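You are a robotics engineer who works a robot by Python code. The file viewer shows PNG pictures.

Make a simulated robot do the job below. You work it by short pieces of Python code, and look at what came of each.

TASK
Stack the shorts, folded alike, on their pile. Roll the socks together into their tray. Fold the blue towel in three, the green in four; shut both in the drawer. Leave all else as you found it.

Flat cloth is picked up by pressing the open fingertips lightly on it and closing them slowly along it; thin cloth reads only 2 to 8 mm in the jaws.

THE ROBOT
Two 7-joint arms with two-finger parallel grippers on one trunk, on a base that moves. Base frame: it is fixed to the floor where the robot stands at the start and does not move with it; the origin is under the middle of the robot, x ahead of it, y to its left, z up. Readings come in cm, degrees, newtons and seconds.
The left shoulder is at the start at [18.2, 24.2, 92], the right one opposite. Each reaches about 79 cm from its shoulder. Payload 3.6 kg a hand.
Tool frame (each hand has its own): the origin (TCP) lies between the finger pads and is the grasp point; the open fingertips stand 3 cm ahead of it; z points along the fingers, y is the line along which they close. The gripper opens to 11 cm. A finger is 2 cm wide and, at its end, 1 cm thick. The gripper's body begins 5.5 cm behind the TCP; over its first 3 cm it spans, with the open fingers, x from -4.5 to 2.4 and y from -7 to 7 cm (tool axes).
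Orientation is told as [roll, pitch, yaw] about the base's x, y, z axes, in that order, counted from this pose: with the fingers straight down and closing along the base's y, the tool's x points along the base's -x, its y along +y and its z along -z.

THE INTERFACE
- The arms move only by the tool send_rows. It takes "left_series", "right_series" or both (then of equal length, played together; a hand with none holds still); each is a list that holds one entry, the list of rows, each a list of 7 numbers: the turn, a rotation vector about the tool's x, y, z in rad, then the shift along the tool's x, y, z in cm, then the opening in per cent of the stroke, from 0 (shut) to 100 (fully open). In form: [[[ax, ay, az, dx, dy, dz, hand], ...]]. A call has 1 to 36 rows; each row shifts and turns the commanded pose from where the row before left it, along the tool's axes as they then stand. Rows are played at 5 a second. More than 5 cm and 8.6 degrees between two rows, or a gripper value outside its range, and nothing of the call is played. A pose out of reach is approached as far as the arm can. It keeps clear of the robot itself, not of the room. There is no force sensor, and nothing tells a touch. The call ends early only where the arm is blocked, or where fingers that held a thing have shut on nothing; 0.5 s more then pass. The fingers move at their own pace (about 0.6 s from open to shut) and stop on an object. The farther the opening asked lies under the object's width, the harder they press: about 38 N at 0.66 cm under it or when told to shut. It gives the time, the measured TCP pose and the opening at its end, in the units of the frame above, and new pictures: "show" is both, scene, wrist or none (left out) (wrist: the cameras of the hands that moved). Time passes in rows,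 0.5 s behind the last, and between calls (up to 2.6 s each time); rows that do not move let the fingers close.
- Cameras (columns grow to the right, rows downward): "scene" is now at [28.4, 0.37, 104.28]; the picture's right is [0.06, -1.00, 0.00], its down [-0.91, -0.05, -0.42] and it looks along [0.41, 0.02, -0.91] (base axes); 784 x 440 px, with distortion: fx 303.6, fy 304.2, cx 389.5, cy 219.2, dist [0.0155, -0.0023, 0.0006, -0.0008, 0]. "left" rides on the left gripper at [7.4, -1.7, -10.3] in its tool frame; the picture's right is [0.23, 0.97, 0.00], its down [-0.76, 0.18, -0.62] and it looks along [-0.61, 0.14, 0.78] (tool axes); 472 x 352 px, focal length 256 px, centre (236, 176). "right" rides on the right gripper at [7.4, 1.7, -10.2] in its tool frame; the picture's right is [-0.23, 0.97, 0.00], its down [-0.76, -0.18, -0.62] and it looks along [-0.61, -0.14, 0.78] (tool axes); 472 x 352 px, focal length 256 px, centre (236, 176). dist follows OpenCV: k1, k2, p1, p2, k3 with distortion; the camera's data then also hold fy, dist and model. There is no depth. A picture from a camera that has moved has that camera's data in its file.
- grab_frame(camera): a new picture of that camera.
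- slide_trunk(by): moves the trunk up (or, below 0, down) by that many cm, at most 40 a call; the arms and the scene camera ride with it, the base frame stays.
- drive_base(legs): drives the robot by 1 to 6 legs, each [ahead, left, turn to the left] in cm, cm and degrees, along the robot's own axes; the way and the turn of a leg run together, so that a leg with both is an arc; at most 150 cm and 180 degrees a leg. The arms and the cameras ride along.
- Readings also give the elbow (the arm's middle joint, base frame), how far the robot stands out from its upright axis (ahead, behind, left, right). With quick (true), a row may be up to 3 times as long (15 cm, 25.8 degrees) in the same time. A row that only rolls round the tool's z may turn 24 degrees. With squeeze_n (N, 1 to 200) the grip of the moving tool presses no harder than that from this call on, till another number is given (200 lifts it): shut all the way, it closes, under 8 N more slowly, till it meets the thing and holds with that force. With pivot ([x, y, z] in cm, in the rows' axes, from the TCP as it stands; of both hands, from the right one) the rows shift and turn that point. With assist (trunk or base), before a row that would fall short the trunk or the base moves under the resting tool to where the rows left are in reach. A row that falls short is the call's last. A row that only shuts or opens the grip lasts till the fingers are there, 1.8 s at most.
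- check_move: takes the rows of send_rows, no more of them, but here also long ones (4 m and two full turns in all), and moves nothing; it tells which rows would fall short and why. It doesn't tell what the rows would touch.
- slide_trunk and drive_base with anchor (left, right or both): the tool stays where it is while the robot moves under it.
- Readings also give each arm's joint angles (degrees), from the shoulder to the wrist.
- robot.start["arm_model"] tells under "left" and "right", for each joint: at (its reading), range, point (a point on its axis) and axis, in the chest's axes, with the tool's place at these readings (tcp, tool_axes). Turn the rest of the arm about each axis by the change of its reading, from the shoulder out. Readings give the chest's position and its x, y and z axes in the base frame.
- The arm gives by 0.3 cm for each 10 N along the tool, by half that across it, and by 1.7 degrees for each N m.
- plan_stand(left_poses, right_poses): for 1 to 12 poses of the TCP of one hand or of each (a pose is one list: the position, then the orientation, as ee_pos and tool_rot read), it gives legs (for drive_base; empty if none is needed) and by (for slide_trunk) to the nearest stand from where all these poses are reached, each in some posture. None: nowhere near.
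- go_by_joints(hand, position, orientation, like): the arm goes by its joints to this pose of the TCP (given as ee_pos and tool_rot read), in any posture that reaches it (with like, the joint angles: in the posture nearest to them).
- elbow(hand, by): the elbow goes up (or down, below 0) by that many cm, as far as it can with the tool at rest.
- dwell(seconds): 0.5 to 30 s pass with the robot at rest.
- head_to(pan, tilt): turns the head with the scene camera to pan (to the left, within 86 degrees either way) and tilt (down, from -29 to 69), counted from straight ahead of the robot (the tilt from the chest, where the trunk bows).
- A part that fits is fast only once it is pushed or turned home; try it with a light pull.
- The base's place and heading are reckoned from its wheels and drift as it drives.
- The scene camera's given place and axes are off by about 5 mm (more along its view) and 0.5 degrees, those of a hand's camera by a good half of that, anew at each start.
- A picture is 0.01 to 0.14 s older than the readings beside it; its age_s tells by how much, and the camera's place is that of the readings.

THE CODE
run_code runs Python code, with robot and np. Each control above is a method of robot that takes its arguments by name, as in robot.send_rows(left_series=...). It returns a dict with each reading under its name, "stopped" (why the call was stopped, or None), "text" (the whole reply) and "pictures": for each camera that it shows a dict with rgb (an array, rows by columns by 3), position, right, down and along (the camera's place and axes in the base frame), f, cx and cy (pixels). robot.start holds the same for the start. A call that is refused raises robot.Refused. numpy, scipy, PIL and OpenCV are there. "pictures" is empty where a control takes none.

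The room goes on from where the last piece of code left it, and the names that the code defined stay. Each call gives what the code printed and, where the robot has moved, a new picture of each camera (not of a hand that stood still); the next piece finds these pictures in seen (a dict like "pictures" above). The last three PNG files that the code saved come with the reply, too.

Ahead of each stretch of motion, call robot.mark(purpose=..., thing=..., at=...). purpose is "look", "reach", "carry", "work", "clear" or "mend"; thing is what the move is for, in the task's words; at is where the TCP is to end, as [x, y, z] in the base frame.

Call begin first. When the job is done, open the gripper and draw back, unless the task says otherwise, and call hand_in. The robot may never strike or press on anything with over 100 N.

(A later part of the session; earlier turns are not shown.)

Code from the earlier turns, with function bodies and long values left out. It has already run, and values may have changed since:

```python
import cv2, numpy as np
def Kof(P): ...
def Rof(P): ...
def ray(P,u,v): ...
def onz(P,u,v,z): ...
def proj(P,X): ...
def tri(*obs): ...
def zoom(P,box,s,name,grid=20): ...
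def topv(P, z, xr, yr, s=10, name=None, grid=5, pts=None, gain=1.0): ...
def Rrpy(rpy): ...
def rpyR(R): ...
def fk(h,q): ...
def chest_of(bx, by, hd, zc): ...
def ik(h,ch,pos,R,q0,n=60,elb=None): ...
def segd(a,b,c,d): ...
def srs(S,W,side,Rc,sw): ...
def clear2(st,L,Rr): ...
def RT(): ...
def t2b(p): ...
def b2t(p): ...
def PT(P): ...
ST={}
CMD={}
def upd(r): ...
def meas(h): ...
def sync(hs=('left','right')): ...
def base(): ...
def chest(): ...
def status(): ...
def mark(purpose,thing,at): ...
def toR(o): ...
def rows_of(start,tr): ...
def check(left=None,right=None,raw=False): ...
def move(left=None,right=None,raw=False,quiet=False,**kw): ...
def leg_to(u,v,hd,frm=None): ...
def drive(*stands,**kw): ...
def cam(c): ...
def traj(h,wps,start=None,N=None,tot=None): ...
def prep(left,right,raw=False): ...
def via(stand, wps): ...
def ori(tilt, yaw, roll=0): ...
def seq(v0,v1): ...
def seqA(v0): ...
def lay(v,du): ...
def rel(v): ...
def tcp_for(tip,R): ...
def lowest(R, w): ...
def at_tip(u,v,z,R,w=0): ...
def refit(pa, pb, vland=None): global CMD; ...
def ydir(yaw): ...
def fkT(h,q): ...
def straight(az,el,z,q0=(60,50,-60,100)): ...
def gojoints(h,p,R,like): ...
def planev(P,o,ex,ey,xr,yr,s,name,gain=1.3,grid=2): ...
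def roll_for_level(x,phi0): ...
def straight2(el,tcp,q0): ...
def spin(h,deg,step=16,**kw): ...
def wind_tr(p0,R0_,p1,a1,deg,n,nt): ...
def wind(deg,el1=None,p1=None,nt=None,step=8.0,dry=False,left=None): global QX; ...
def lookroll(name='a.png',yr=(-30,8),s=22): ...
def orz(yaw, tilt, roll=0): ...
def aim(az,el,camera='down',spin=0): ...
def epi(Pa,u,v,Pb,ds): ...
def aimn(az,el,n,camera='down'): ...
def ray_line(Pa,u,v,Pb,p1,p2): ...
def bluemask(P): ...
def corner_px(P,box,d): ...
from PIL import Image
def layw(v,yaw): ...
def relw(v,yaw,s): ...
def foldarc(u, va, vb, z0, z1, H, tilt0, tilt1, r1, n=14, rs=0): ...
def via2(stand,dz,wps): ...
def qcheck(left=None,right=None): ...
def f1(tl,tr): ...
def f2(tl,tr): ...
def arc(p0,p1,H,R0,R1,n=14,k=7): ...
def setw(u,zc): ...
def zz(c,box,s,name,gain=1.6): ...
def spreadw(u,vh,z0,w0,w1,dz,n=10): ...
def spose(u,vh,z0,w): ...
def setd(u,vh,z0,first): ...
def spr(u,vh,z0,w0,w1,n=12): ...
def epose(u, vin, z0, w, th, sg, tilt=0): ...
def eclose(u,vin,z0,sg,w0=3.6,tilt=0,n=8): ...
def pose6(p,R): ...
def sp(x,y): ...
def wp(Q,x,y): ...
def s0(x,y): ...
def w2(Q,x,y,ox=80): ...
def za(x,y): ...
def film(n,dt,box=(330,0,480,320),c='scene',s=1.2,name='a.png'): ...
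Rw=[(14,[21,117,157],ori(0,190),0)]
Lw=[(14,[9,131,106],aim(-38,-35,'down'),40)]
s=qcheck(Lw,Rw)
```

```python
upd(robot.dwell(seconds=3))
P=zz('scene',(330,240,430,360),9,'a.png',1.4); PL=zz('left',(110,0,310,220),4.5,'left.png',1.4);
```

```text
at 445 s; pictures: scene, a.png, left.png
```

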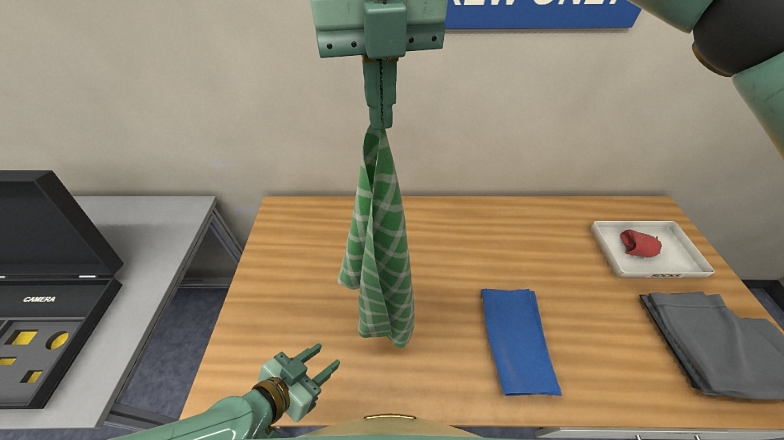

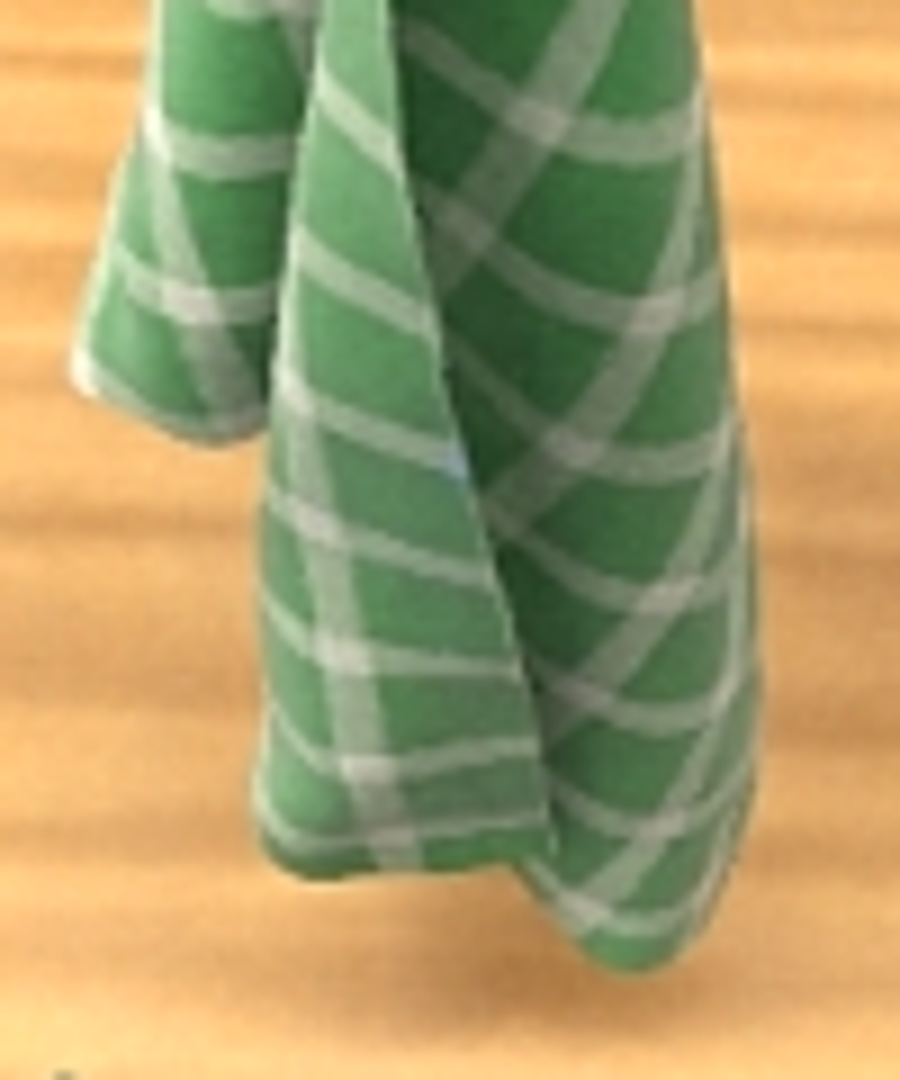

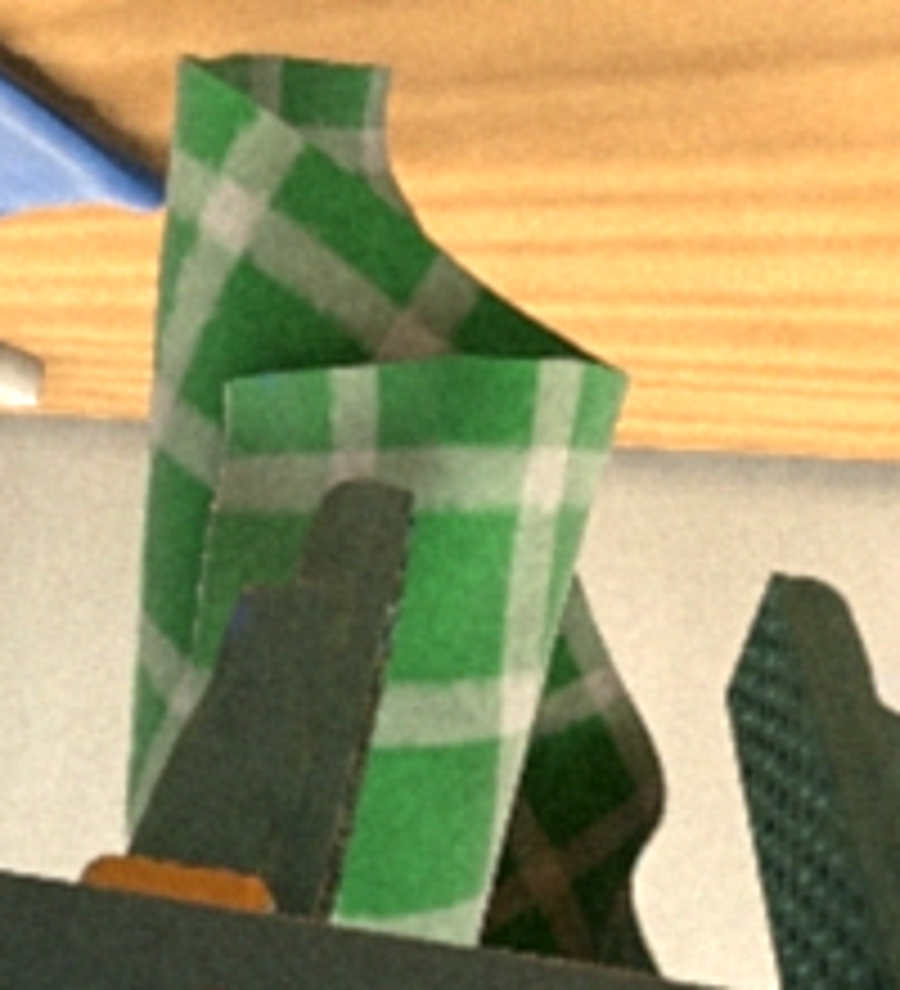

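```python
def a9(x,y): return (P,330+x/9-0.5,240+y/9-0.5)
def l4(x,y): return (PL,110+x/4.5-0.5,y/4.5-0.5)
for nm,a,b_ in[('E',(555,857),(226,382)),('bot s1',(402,868),(354,367)),('cross1',(390,832),(352,462)),('edge s',(550,812),(220,485)),('bot s2',(262,845),(562,361)),('bulge tip',(640,970),(182,57)),('bulge s',(580,935),(282,127)),('bulge x',(580,912),(228,212))]:
    print(nm,tri(a9(*a),l4(*b_)))
```

```text
E (array([ 16.68, 115.47,  99.1 ]), [0.07211943876895556, 0.07211943876895799])
bot s1 (array([ 16.51, 119.57,  98.82]), [0.03195694268484574, 0.03195694268487847])
cross1 (array([ 16.74, 119.8 , 100.8 ]), [0.012183644937065821, 0.012183644937068331])
edge s (array([ 16.98, 115.59, 101.45]), [0.02975814134854016, 0.029758141348546003])
bot s2 (array([ 17.66, 123.68,  98.09]), [0.3497932165184685, 0.34979321651844864])
bulge tip (array([ 15.98, 112.97,  91.71]), [0.014614858971131892, 0.014614858971162128])
bulge s (array([ 17.02, 114.92,  92.71]), [0.43265667706081284, 0.4326566770608004])
bulge x (array([ 16.52, 114.75,  95.18]), [0.0592999589167646, 0.05929995891677661])
at 445 s; pictures: none, as the robot has not moved
```

```python
p=CMD['right'][0]
Rw=[(3,p,ori(0,182),0),(5,p,ori(0,155),0),(5,p,ori(0,125),0),(5,p,ori(0,98),0),(3,p,ori(0,90),0)]
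s=qcheck(None,Rw); print(s)
if 'every row' in s:
    move(right=Rw)
    upd(robot.dwell(seconds=12))
P=zz('scene',(330,240,430,360),9,'a.png',1.4); PL=zz('left',(110,0,350,220),4.5,'left.png',1.4);
```

```text
every row is in reach
t 449.6 stopped None base [-18.21 116.05  -0.74] chest z 158.51
  left [  8.99 131.04 105.98] [ -0.3  -55.   -37.74] grip 4.39 err [-0.01  0.04 -0.02] q [4.4, 46.1, -72.5, 98.8, 115.2, 27.6, -92.6]
  right [ 21.04 116.99 157.1 ] [-0.2   0.   89.96] grip 0.14 err [ 0.04 -0.01  0.1 ] q [124.4, 7.8, -101.9, 84.4, 157.9, -106.0, 15.1]
at 462 s; pictures: scene, right, a.png, left.png
```

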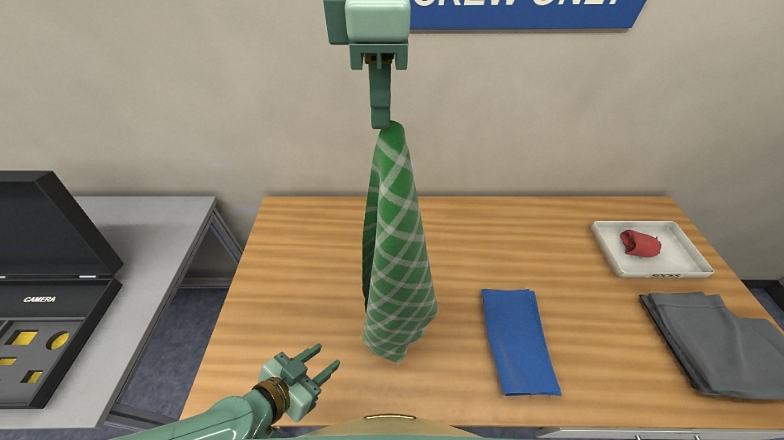

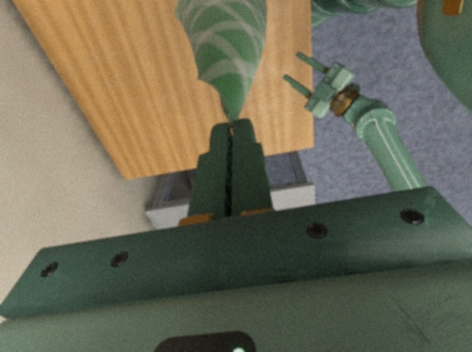

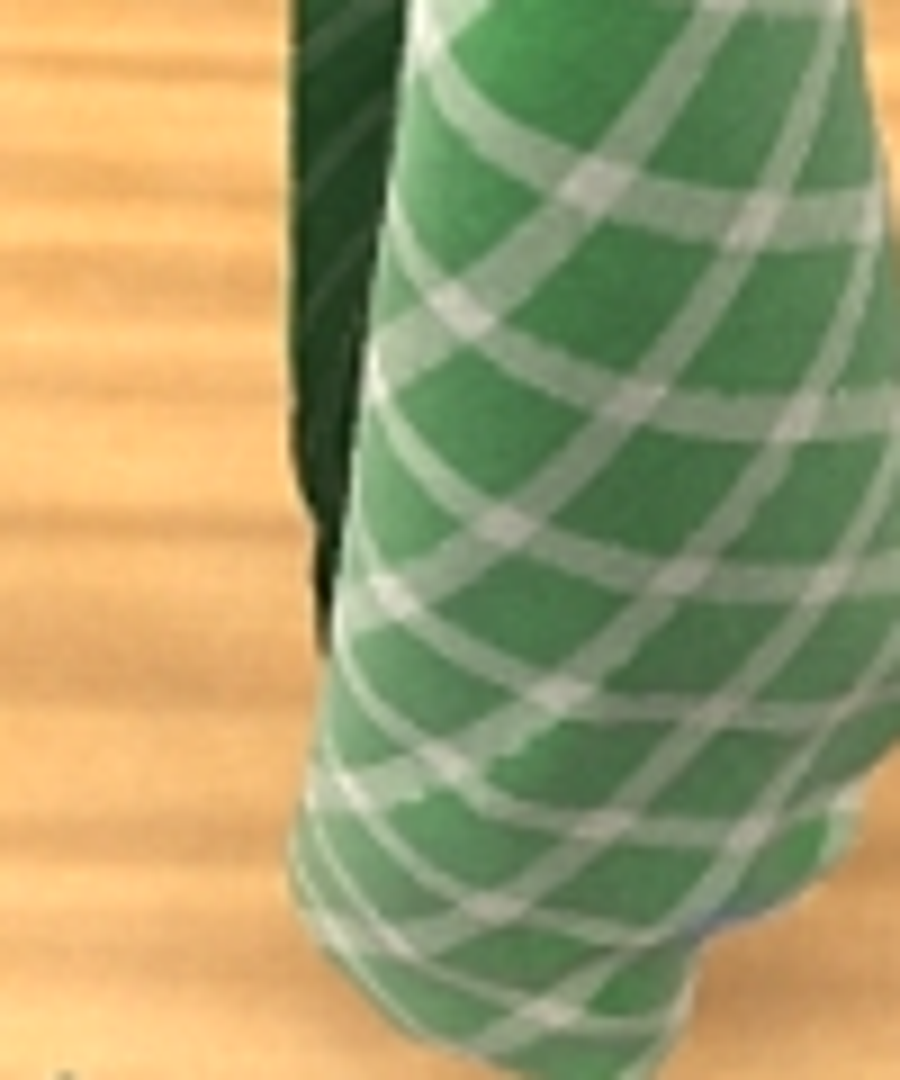

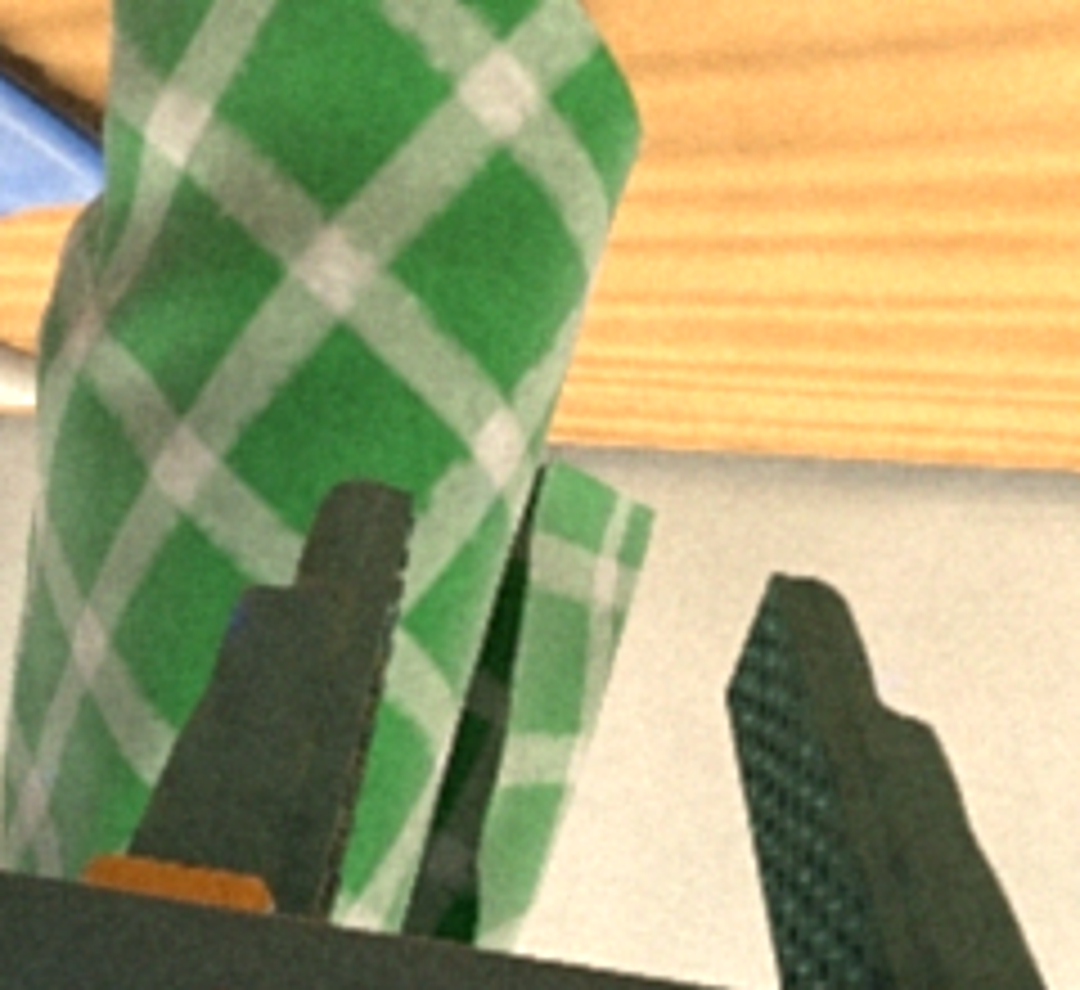

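```python
for nm,a,b_ in[('E',(325,658),(550,462)),('bulge corner',(292,870),(640,125))]:
    print(nm,tri(a9(*a),l4(*b_)))
def rayz(o,zs):
    Q,u,v=o; return np.array([onz(Q,u,v,z) for z in zs])
print(PL['position'])
for nm,o in [('E',l4(550,462)),('s1',l4(625,497)),('edge',l4(530,550)),('edge2',l4(505,760))]:
    Q,u,v=o; d=ray(Q,u,v); d=d if np.ndim(d)==1 else d[-1]; print(nm,[ (Q['position']+t*d).round(1) for t in (22,24,26,28)])
print(rayz(a9(325,658),[98,99,100,101])); print(rayz(a9(315,520),[99,102,105])); print(rayz(a9(390,600),[100,103,106]))
PR=zz('right',(140,0,400,160),4,'right.png',1.3)
```

```text
E (array([ 22.03, 121.61,  99.24]), [0.2511629733980811, 0.25116297339808324])
bulge corner (array([ 19.1 , 123.41,  92.37]), [0.48243802275188985, 0.4824380227519101])
[ -2.15 137.53 105.8 ]
E [array([ 15.7, 125.6, 100.9]), array([ 17.3, 124.5, 100.4]), array([ 18.9, 123.4, 100. ]), array([ 20.5, 122.3,  99.5])]
s1 [array([ 16.5, 126.8, 101.2]), array([ 18.2, 125.8, 100.8]), array([ 19.9, 124.9, 100.4]), array([ 21.6, 123.9, 100. ])]
edge [array([ 15.9, 125.4, 102.5]), array([ 17.5, 124.3, 102.2]), array([ 19.2, 123.2, 101.9]), array([ 20.8, 122.1, 101.6])]
edge2 [array([ 16.2, 125.5, 106.4]), array([ 17.9, 124.4, 106.5]), array([ 19.6, 123.3, 106.5]), array([ 21.3, 122.2, 106.6])]
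[[ 22.74 121.9   98.  ]
 [ 22.31 121.83  99.  ]
 [ 21.88 121.75 100.  ]
 [ 21.46 121.68 101.  ]]
[[ 26.49 122.27  99.  ]
 [ 25.04 122.03 102.  ]
 [ 23.6  121.79 105.  ]]
[[ 23.55 119.98 100.  ]
 [ 22.21 119.82 103.  ]
 [ 20.86 119.67 106.  ]]
at 462 s; pictures: right.png
```

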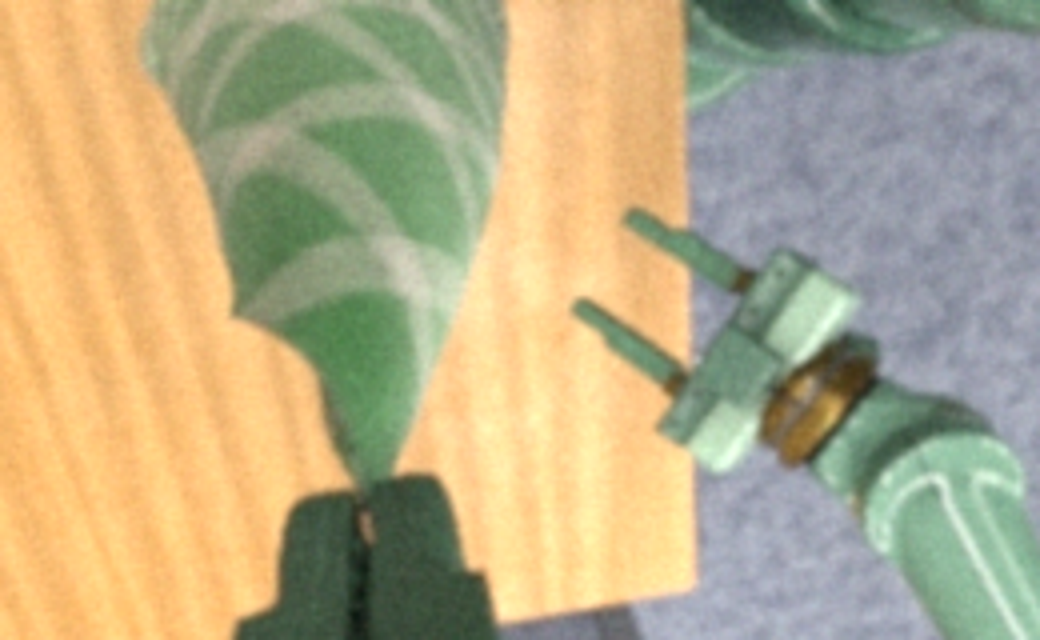

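```python
RA=aim(-55,-40,'down')
Lw=[(8,[17.6,128.2,110.5],RA,40)]
s=qcheck(Lw+[(4,[22.5,121.5,106]),(4,[22.8,121.5,100.5])]); print(s)
if 'every row' in s:
    mark('reach','green towel',[22.8,121.5,100.5])
    move(left=Lw)
PL2=zz('left',(110,0,350,220),4.5,'left.png',1.4);
```

```text
every row is in reach
t 463.8 stopped None base [-18.21 116.05  -0.74] chest z 158.43
  left [ 17.65 128.29 110.53] [ -0.3  -50.2  -54.14] grip 4.39 err [0.05 0.09 0.03] q [46.8, 45.8, -106.0, 98.4, 147.9, 17.8, -100.0]
  right [ 21.07 117.   157.05] [-0.2   0.   90.16] grip 0.14 err [0.07 0.   0.05] q [124.4, 7.7, -101.9, 84.4, 157.9, -106.1, 15.0]
at 464 s; pictures: scene, left, left.png
```

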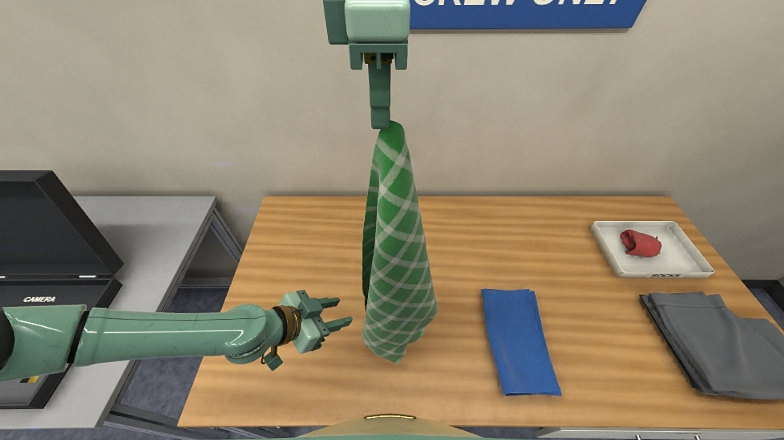

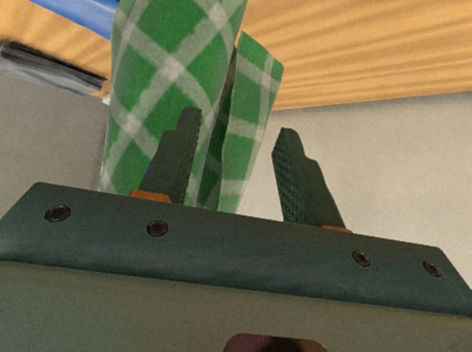

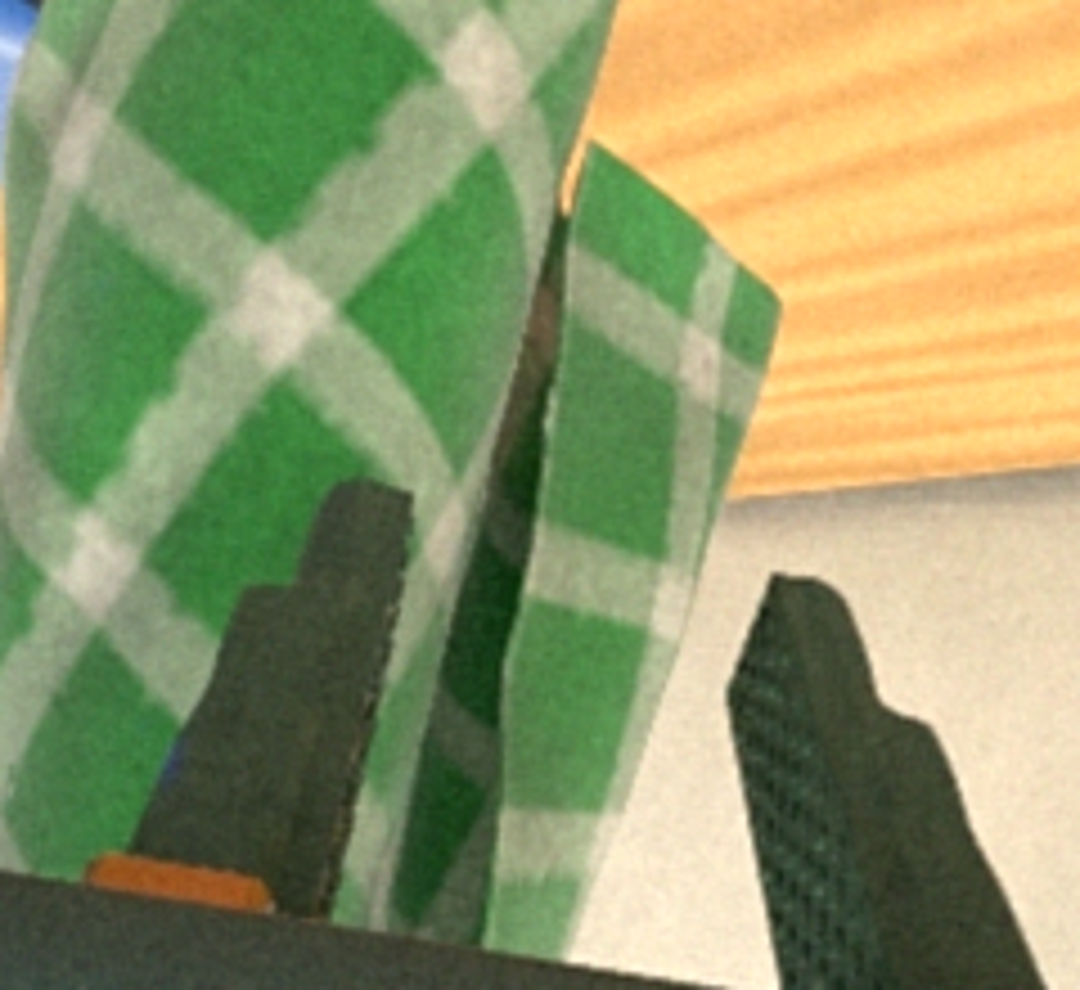

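```python
def m4(x,y): return (PL2,110+x/4.5-0.5,y/4.5-0.5)
for nm,a,b_ in[('E',(550,462),(592,142)),('s1',(625,497),(722,252)),('x1',(603,582),(700,362)),('edge st1',(530,552),(570,268)),('edge st2',(503,762),(530,555)),('x2',(570,755),(675,608)),('edge st3',(480,935),(495,850)),('bulge x',(497,88),(483,70))]:
    print(nm,tri(l4(*a),m4(*b_)))
print(PL2['position'])
for y,x in[(200,560),(450,495),(700,435),(850,403)]:
    Q,u,v=m4(x,y); d=ray(Q,u,v); print([ (Q['position']+t*d).round(1) for t in (18,20,22,24)])
```

```text
E (array([ 21.39, 121.86,  99.24]), [0.11220679294454138, 0.11220679294454747])
s1 (array([ 25.7 , 121.5 ,  98.97]), [0.013177631649032663, 0.013177631649049691])
x1 (array([ 25.71, 121.37, 101.32]), [0.04440607947227083, 0.04440607947229438])
edge st1 (array([ 21.61, 121.62, 101.4 ]), [0.1129088184079515, 0.11290881840795547])
edge st2 (array([ 21.83, 121.79, 106.62]), [0.05560221343758154, 0.05560221343757479])
x2 (array([ 27.01, 120.66, 106.18]), [0.08948819169549202, 0.08948819169551198])
edge st3 (array([ 23.29, 120.9 , 111.63]), [0.3306707781275231, 0.33067077812753426])
bulge x (array([ 25.11, 113.6 ,  89.67]), [2.643065797955146, 2.643065797955145])
[  8.75 137.65 111.41]
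[array([ 18.4, 125.2, 102.8]), array([ 19.5, 123.8, 101.8]), array([ 20.6, 122.4, 100.8]), array([ 21.7, 121. ,  99.9])]
[array([ 19.1, 123.9, 105.9]), array([ 20.2, 122.4, 105.3]), array([ 21.3, 120.9, 104.7]), array([ 22.5, 119.4, 104.1])]
[array([ 19.4, 123.2, 109.7]), array([ 20.5, 121.6, 109.5]), array([ 21.7, 120. , 109.3]), array([ 22.9, 118.4, 109.1])]
[array([ 19.3, 123.1, 112.1]), array([ 20.5, 121.5, 112.1]), array([ 21.7, 119.9, 112.2]), array([ 22.9, 118.3, 112.3])]
at 464 s; pictures: none, as the robot has not moved
```

```python
def tcpQ(Q,az,el,w):
    R=aim(az,el,'down'); l=np.array([-np.sin(np.radians(az)),np.cos(np.radians(az)),0])
    return np.array(Q)-3*R[:,2]+w/2*l,R
Lw=[(3,*tcpQ([19.9,124.0,108.3],-55,-40,4.4),40),(4,*tcpQ([22.5,120.3,107],-54,-40,4.4),40)]
s=qcheck(Lw); print(s)
if 'every row' in s: move(left=Lw)
PL3=zz('left',(110,0,350,220),4.5,'left.png',1.4); P=zz('scene',(310,240,430,370),7,'a.png',1.4);
```

```text
every row is in reach
t 465.8 stopped None base [-18.21 116.05  -0.74] chest z 158.41
  left [ 22.97 123.52 108.88] [ -0.5  -50.1  -53.24] grip 4.39 err [ 0.04  0.07 -0.05] q [53.7, 32.2, -112.6, 84.3, 144.8, 16.6, -85.8]
  right [ 21.02 117.01 157.03] [-0.2   0.   90.16] grip 0.14 err [0.02 0.01 0.03] q [124.4, 7.7, -101.9, 84.5, 157.9, -106.1, 15.0]
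at 467 s; pictures: scene, left, left.png, a.png
```

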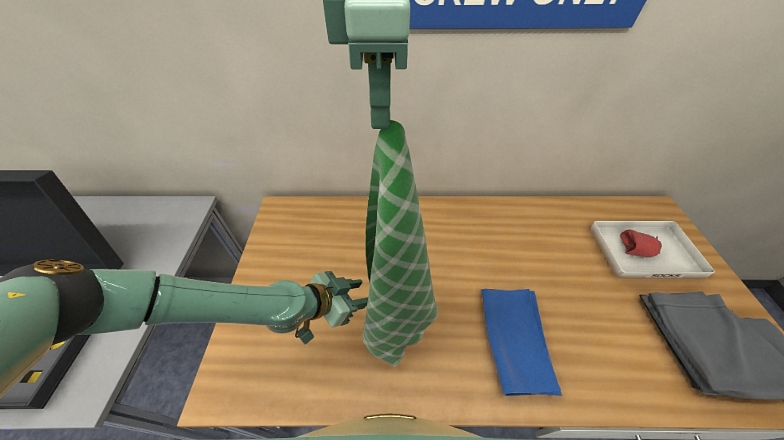

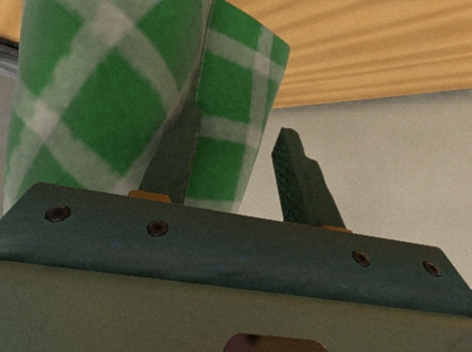

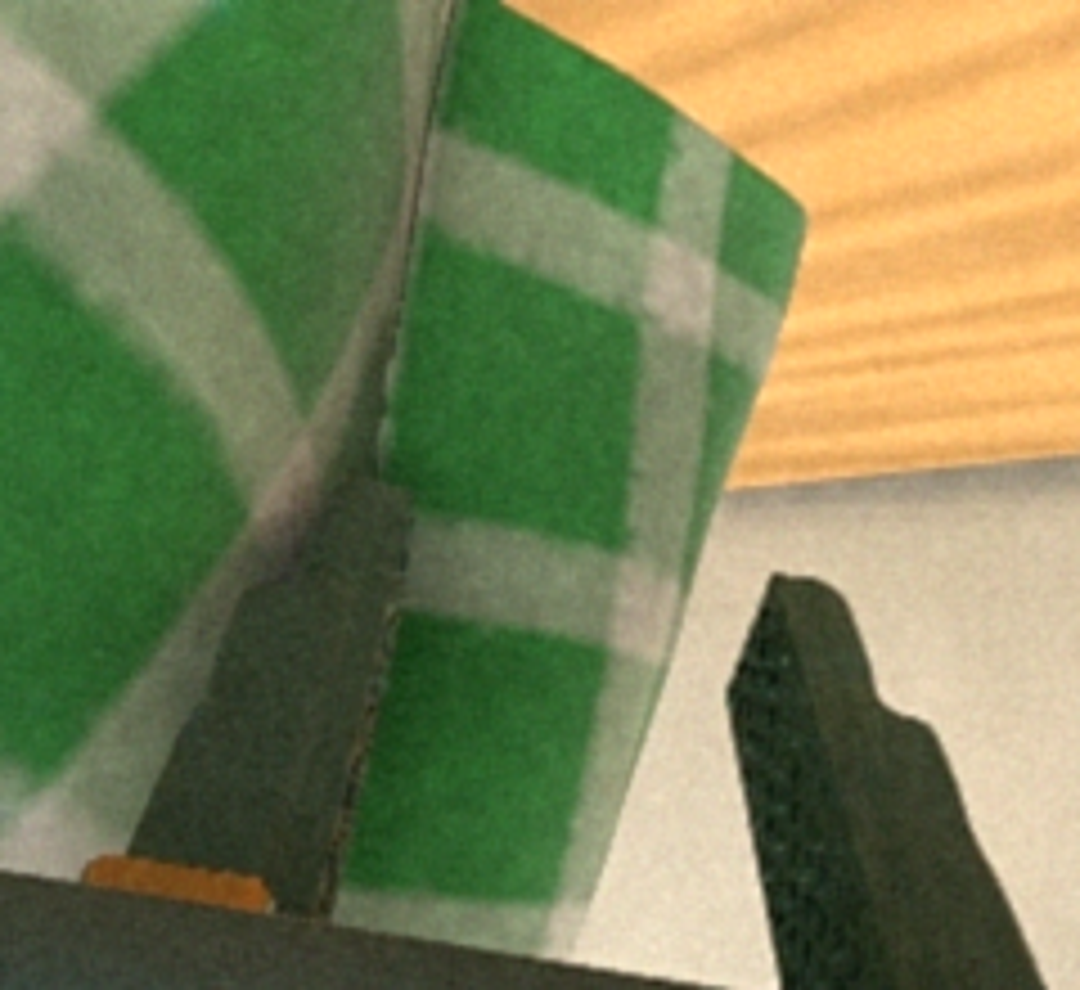

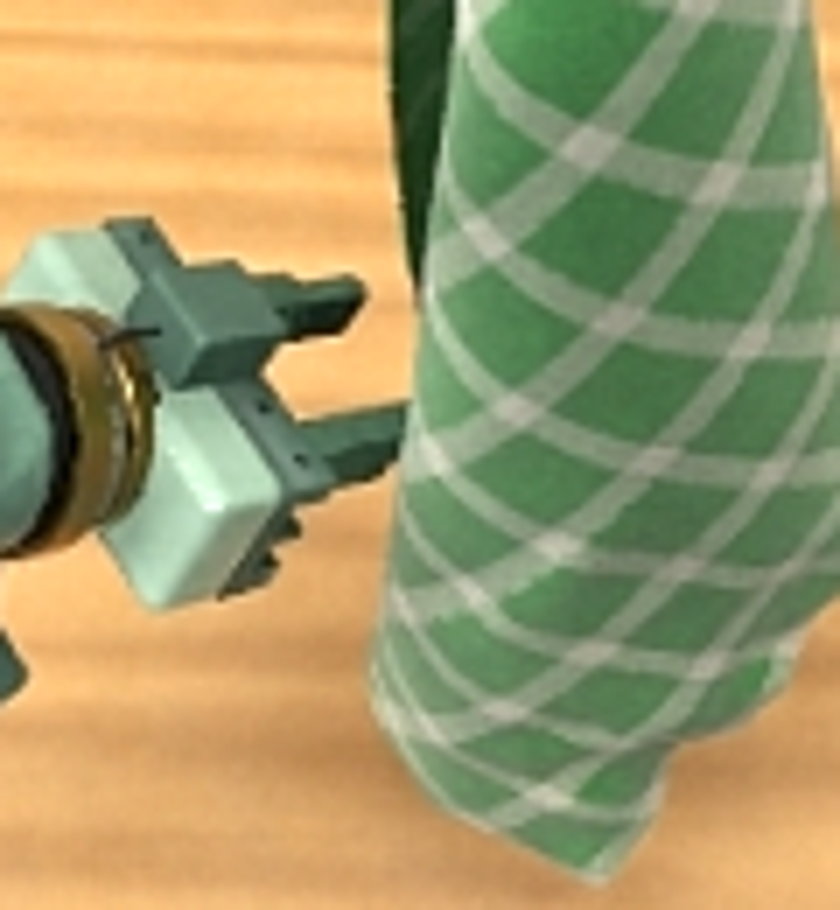

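```python
Lw=[(3,*tcpQ([19.5,124.3,109],-54,-40,4.4),40),(6,*tcpQ([18.5,124.5,123],-50,-35,4.4),40)]
s=qcheck(Lw); print(s)
if 'every row' in s:
    mark('mend','green towel',[22.8,121.5,100.5])
    move(left=Lw); upd(robot.dwell(seconds=6))
PL4=zz('left',(110,0,350,220),4.5,'left.png',1.4); P=zz('scene',(330,110,430,370),4.5,'a.png',1.4);
```

```text
every row is in reach
t 469.5 stopped None base [-18.21 116.05  -0.74] chest z 158.46
  left [ 18.67 127.94 124.75] [ -0.5  -55.   -49.44] grip 4.39 err [0.07 0.15 0.03] q [74.2, 53.2, -122.1, 123.5, 154.5, 33.7, -99.8]
  right [ 21.01 117.03 157.05] [-0.2   0.   90.16] grip 0.14 err [0.01 0.03 0.05] q [124.4, 7.7, -101.9, 84.4, 157.9, -106.1, 15.0]
at 476 s; pictures: scene, left, left.png, a.png
```

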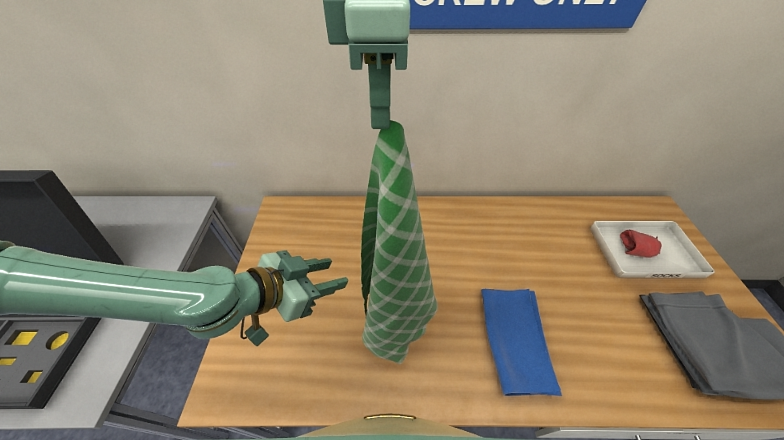

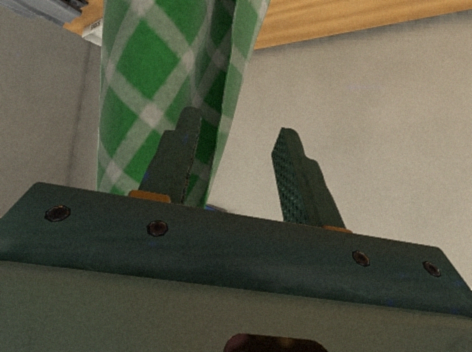

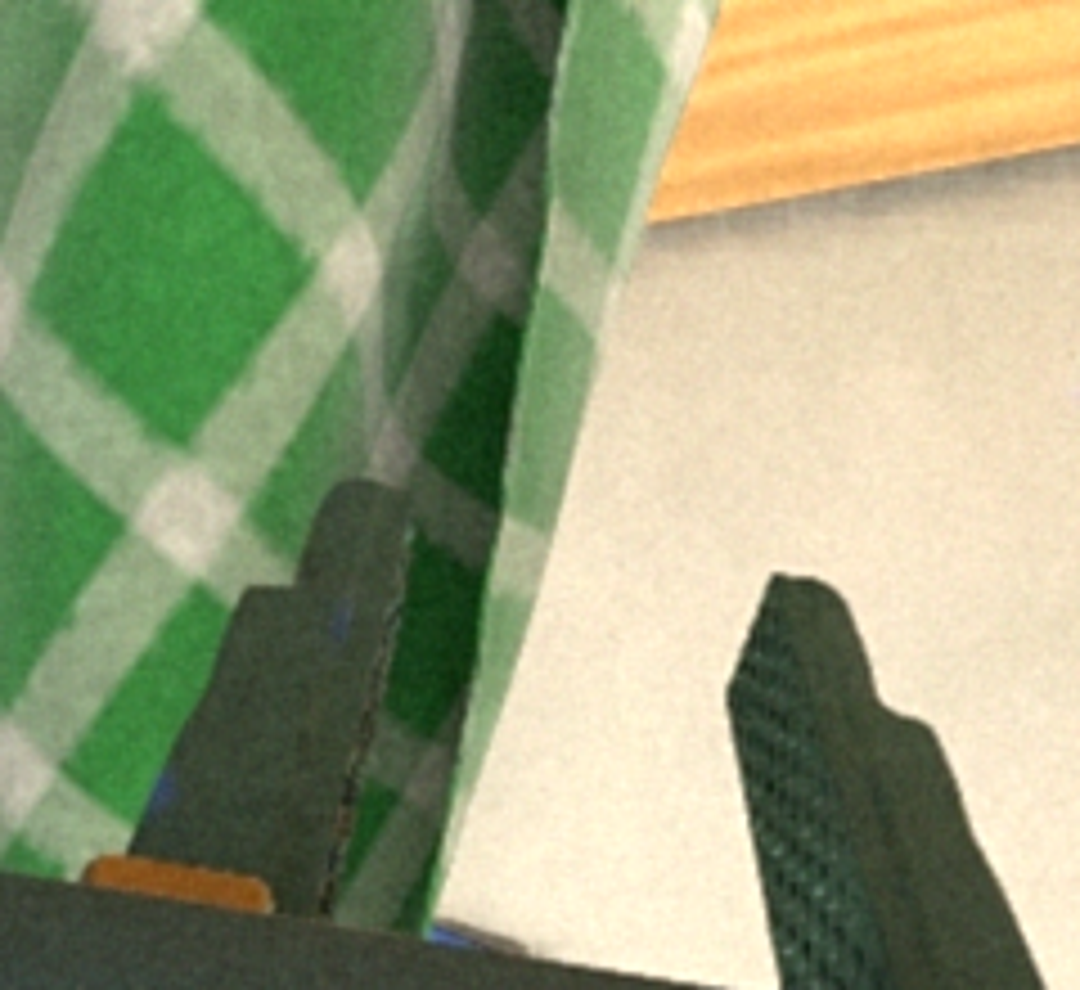

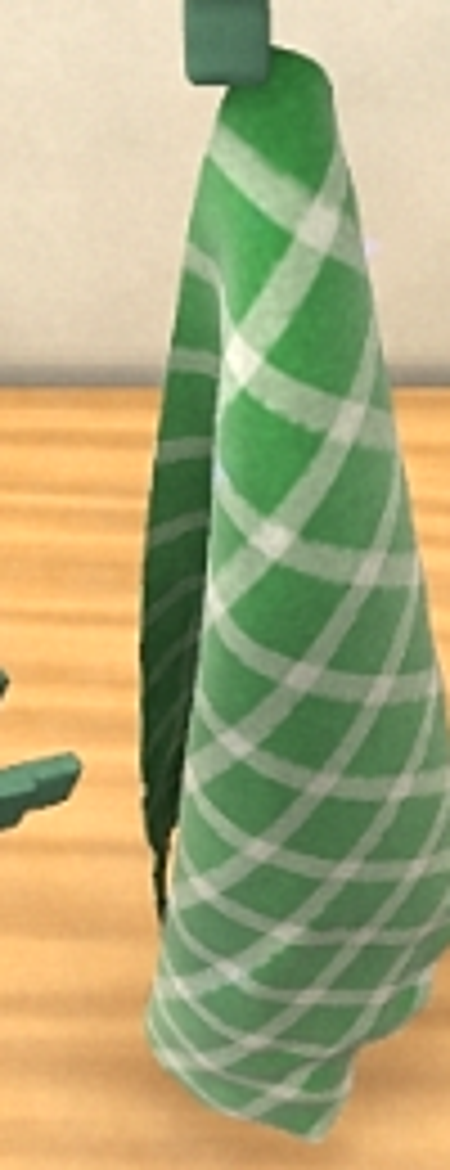

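```python
im=np.asarray(P['rgb']).astype(float); gm=(im[...,1]>im[...,0]*1.12)&(im[...,1]>im[...,2]*1.15)
def left_sil(row):
    xs=np.where(gm[int(round(row)),355:400])[0]; return 355+xs[0]-0.5 if len(xs) else np.nan
def edge_at(Q,x,y):
    u,v=110+x/4.5-0.5,y/4.5-0.5; d=ray(Q,u,v); best=None
    for t in np.arange(12,32,0.05):
        X=Q['position']+t*d; uv=proj(P,X[None])[0]; e=abs(uv[0]-left_sil(uv[1]))
        if best is None or e<best[0]: best=(e,X,t)
    return best[1].round(2),round(best[2],1)
for x,y in[(568,10),(547,245),(500,540),(455,790)]: print(edge_at(PL4,x,y))
print(PL4['position'])
for y,x in[(100,445),(330,385),(450,365)]:
    d=ray(PL4,110+x/4.5-0.5,y/4.5-0.5); print([ (PL4['position']+t*d).round(1) for t in (18,20,22,24)])
# where the fingers' faces lie in the picture
p,R=meas('left')
for sy in(-1,1):
    for sx in(-1,1): print(sy,sx,((proj(PL4,(p+R@[sx,sy*2.195,3])[None])[0]+0.5-[110,0])*4.5).round(0))
```

```text
(array([ 22.  , 121.67, 112.79]), np.float64(22.9))
(array([ 22.51, 121.67, 116.41]), np.float64(21.6))
(array([ 23.02, 121.35, 121.32]), np.float64(20.9))
(array([ 23.36, 121.04, 125.83]), np.float64(21.1))
[  9.1  136.54 124.5 ]
[array([ 18.6, 123.5, 116.5]), array([ 19.6, 122.1, 115.6]), array([ 20.7, 120.6, 114.7]), array([ 21.8, 119.2, 113.8])]
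[array([ 19. , 122.5, 119.3]), array([ 20.1, 120.9, 118.7]), array([ 21.3, 119.3, 118.1]), array([ 22.4, 117.8, 117.5])]
[array([ 19.3, 122.2, 120.9]), array([ 20.4, 120.6, 120.5]), array([ 21.6, 119. , 120.1]), array([ 22.7, 117.4, 119.7])]
-1 -1 [394. 649.]
-1 1 [416. 515.]
1 -1 [706. 711.]
1 1 [752. 587.]
at 476 s; pictures: none, as the robot has not moved
```

```python
def Qat(e,az,off,dep):
    a=np.array([np.cos(np.radians(az)),np.sin(np.radians(az)),0]); l=np.array([-a[1],a[0],0]); return np.array(e)-off*l+dep*a
Lw=[(3,*tcpQ(Qat([22.85,121.45,121],-44,0.6,-2),-44,-35,4.4),40),(4,*tcpQ(Qat([22.8,121.5,119],-42,0.6,2.2),-42,-35,4.4),40)]
s=qcheck(Lw); print(s)
if 'every row' in s:
    mark('reach','green towel',[22.8,121.5,100.5])
    move(left=Lw)
PL5=zz('left',(110,0,350,220),4.5,'left.png',1.6); P=zz('scene',(310,200,430,370),6,'a.png',1.4);
```

```text
every row is in reach
t 477.5 stopped None base [-18.21 116.05  -0.74] chest z 158.46
  left [ 23.72 123.01 120.77] [ -0.1  -55.2  -41.54] grip 4.39 err [0.05 0.15 0.05] q [67.9, 38.0, -117.2, 109.5, 154.0, 43.6, -96.4]
  right [ 21.01 117.05 157.06] [-0.2   0.   90.16] grip 0.14 err [0.01 0.05 0.06] q [124.4, 7.7, -101.9, 84.4, 157.9, -106.1, 15.0]
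at 478 s; pictures: scene, left, left.png, a.png
```

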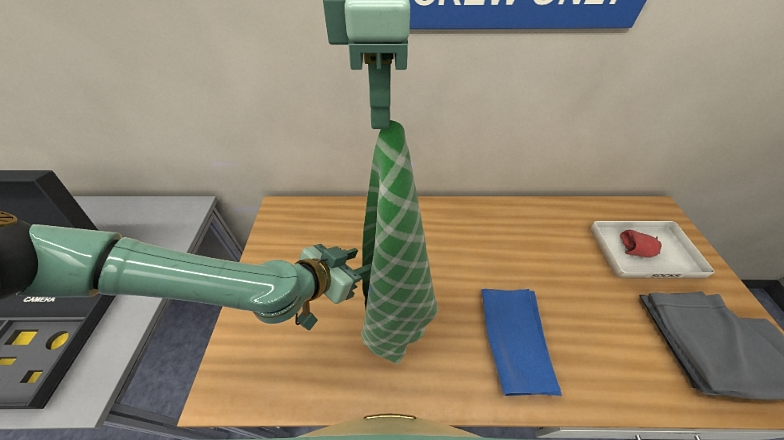

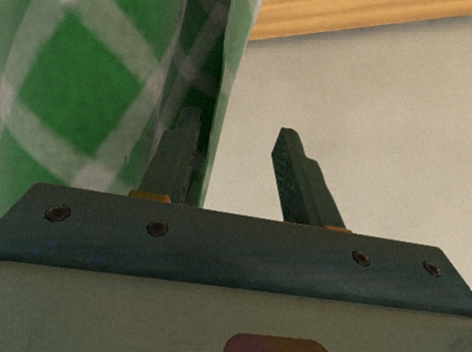

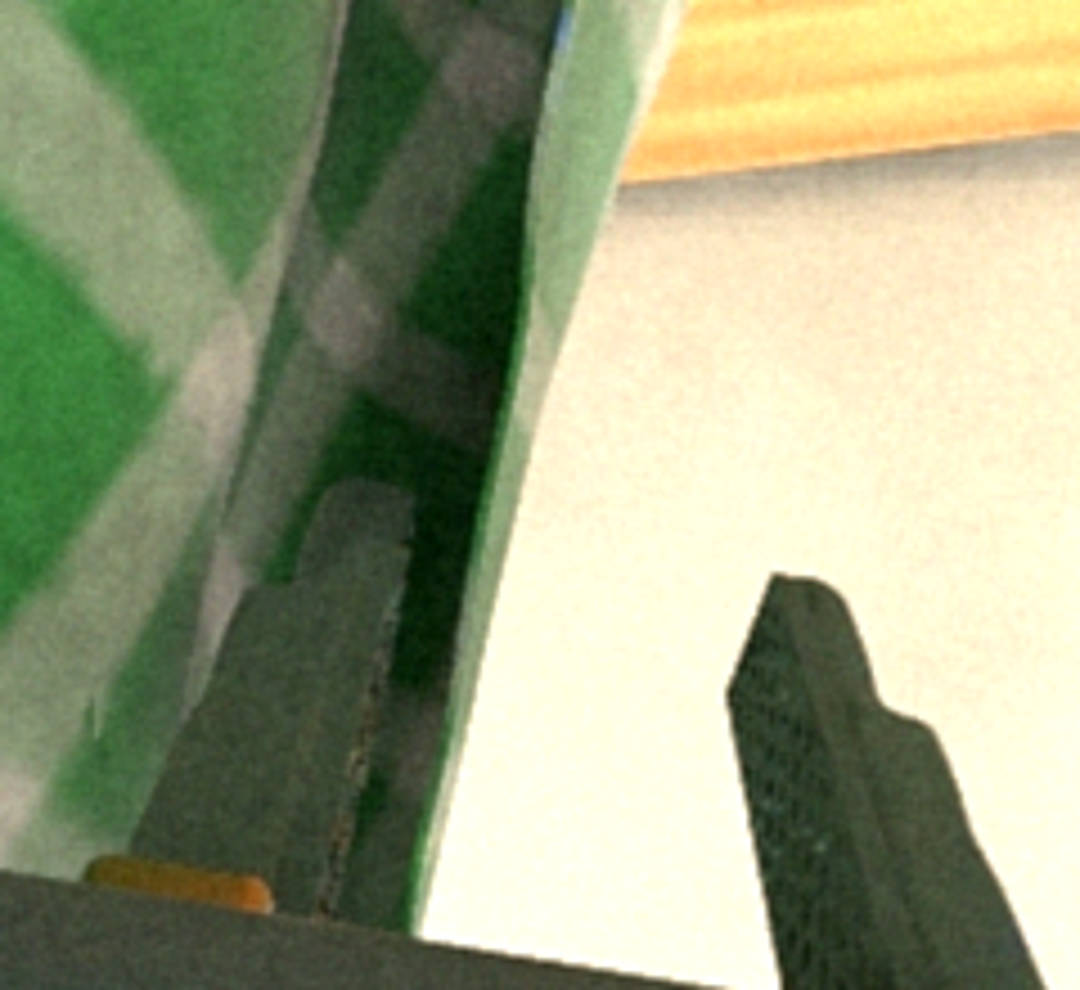

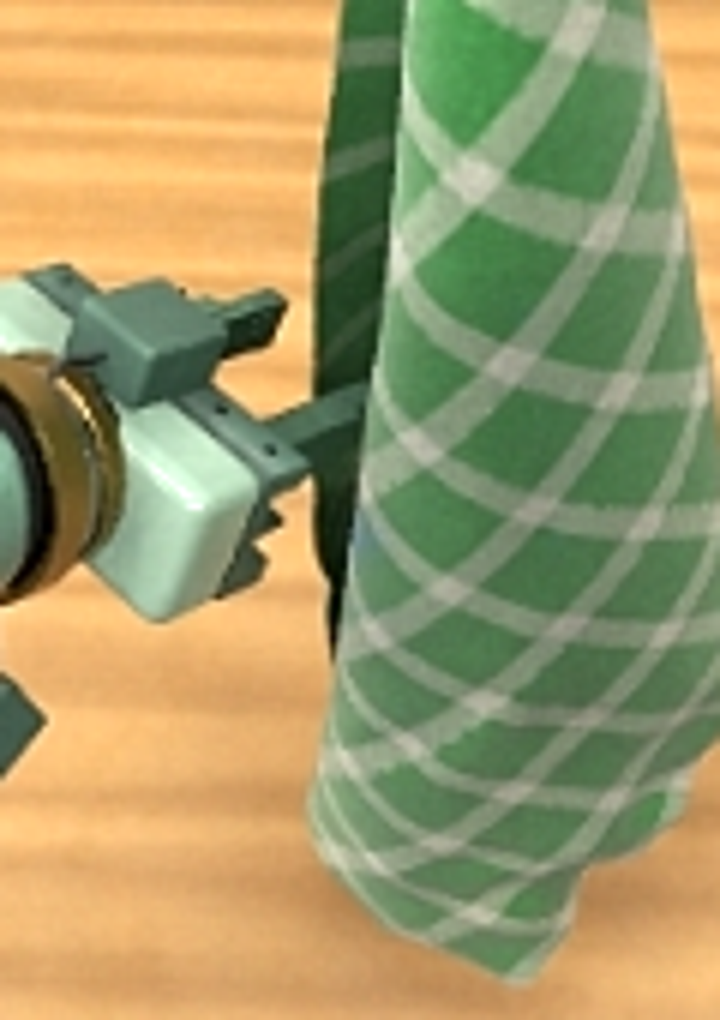

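```python
Lw=[(4,*tcpQ(Qat([22.0,121.7,113],-42,0.0,2.8),-42,-35,4.0),36),(4,*tcpQ(Qat([21.8,121.8,106.5],-42,-0.5,2.9),-42,-35,3.6),33),(4,*tcpQ(Qat([21.45,121.85,100.6],-42,-0.8,2.9),-42,-35,3.3),30)]
s=qcheck(Lw); print(s)
if 'every row' in s: move(left=Lw)
PL6=zz('left',(110,0,350,220),4.5,'left.png',1.6); P=zz('scene',(310,240,430,370),7,'a.png',1.4);
```

```text
every row is in reach
t 481.8 stopped None base [-18.21 116.05  -0.74] chest z 158.42
  left [ 23.44 123.48 102.33] [ -0.1  -55.1  -41.84] grip 3.2 err [0.02 0.1  0.01] q [35.5, 24.8, -97.0, 66.2, 113.8, 21.0, -64.7]
  right [ 21.03 117.04 157.05] [-0.2   0.   90.16] grip 0.14 err [0.03 0.04 0.05] q [124.5, 7.7, -101.9, 84.4, 157.9, -106.1, 15.0]
at 482 s; pictures: scene, left, left.png, a.png
```

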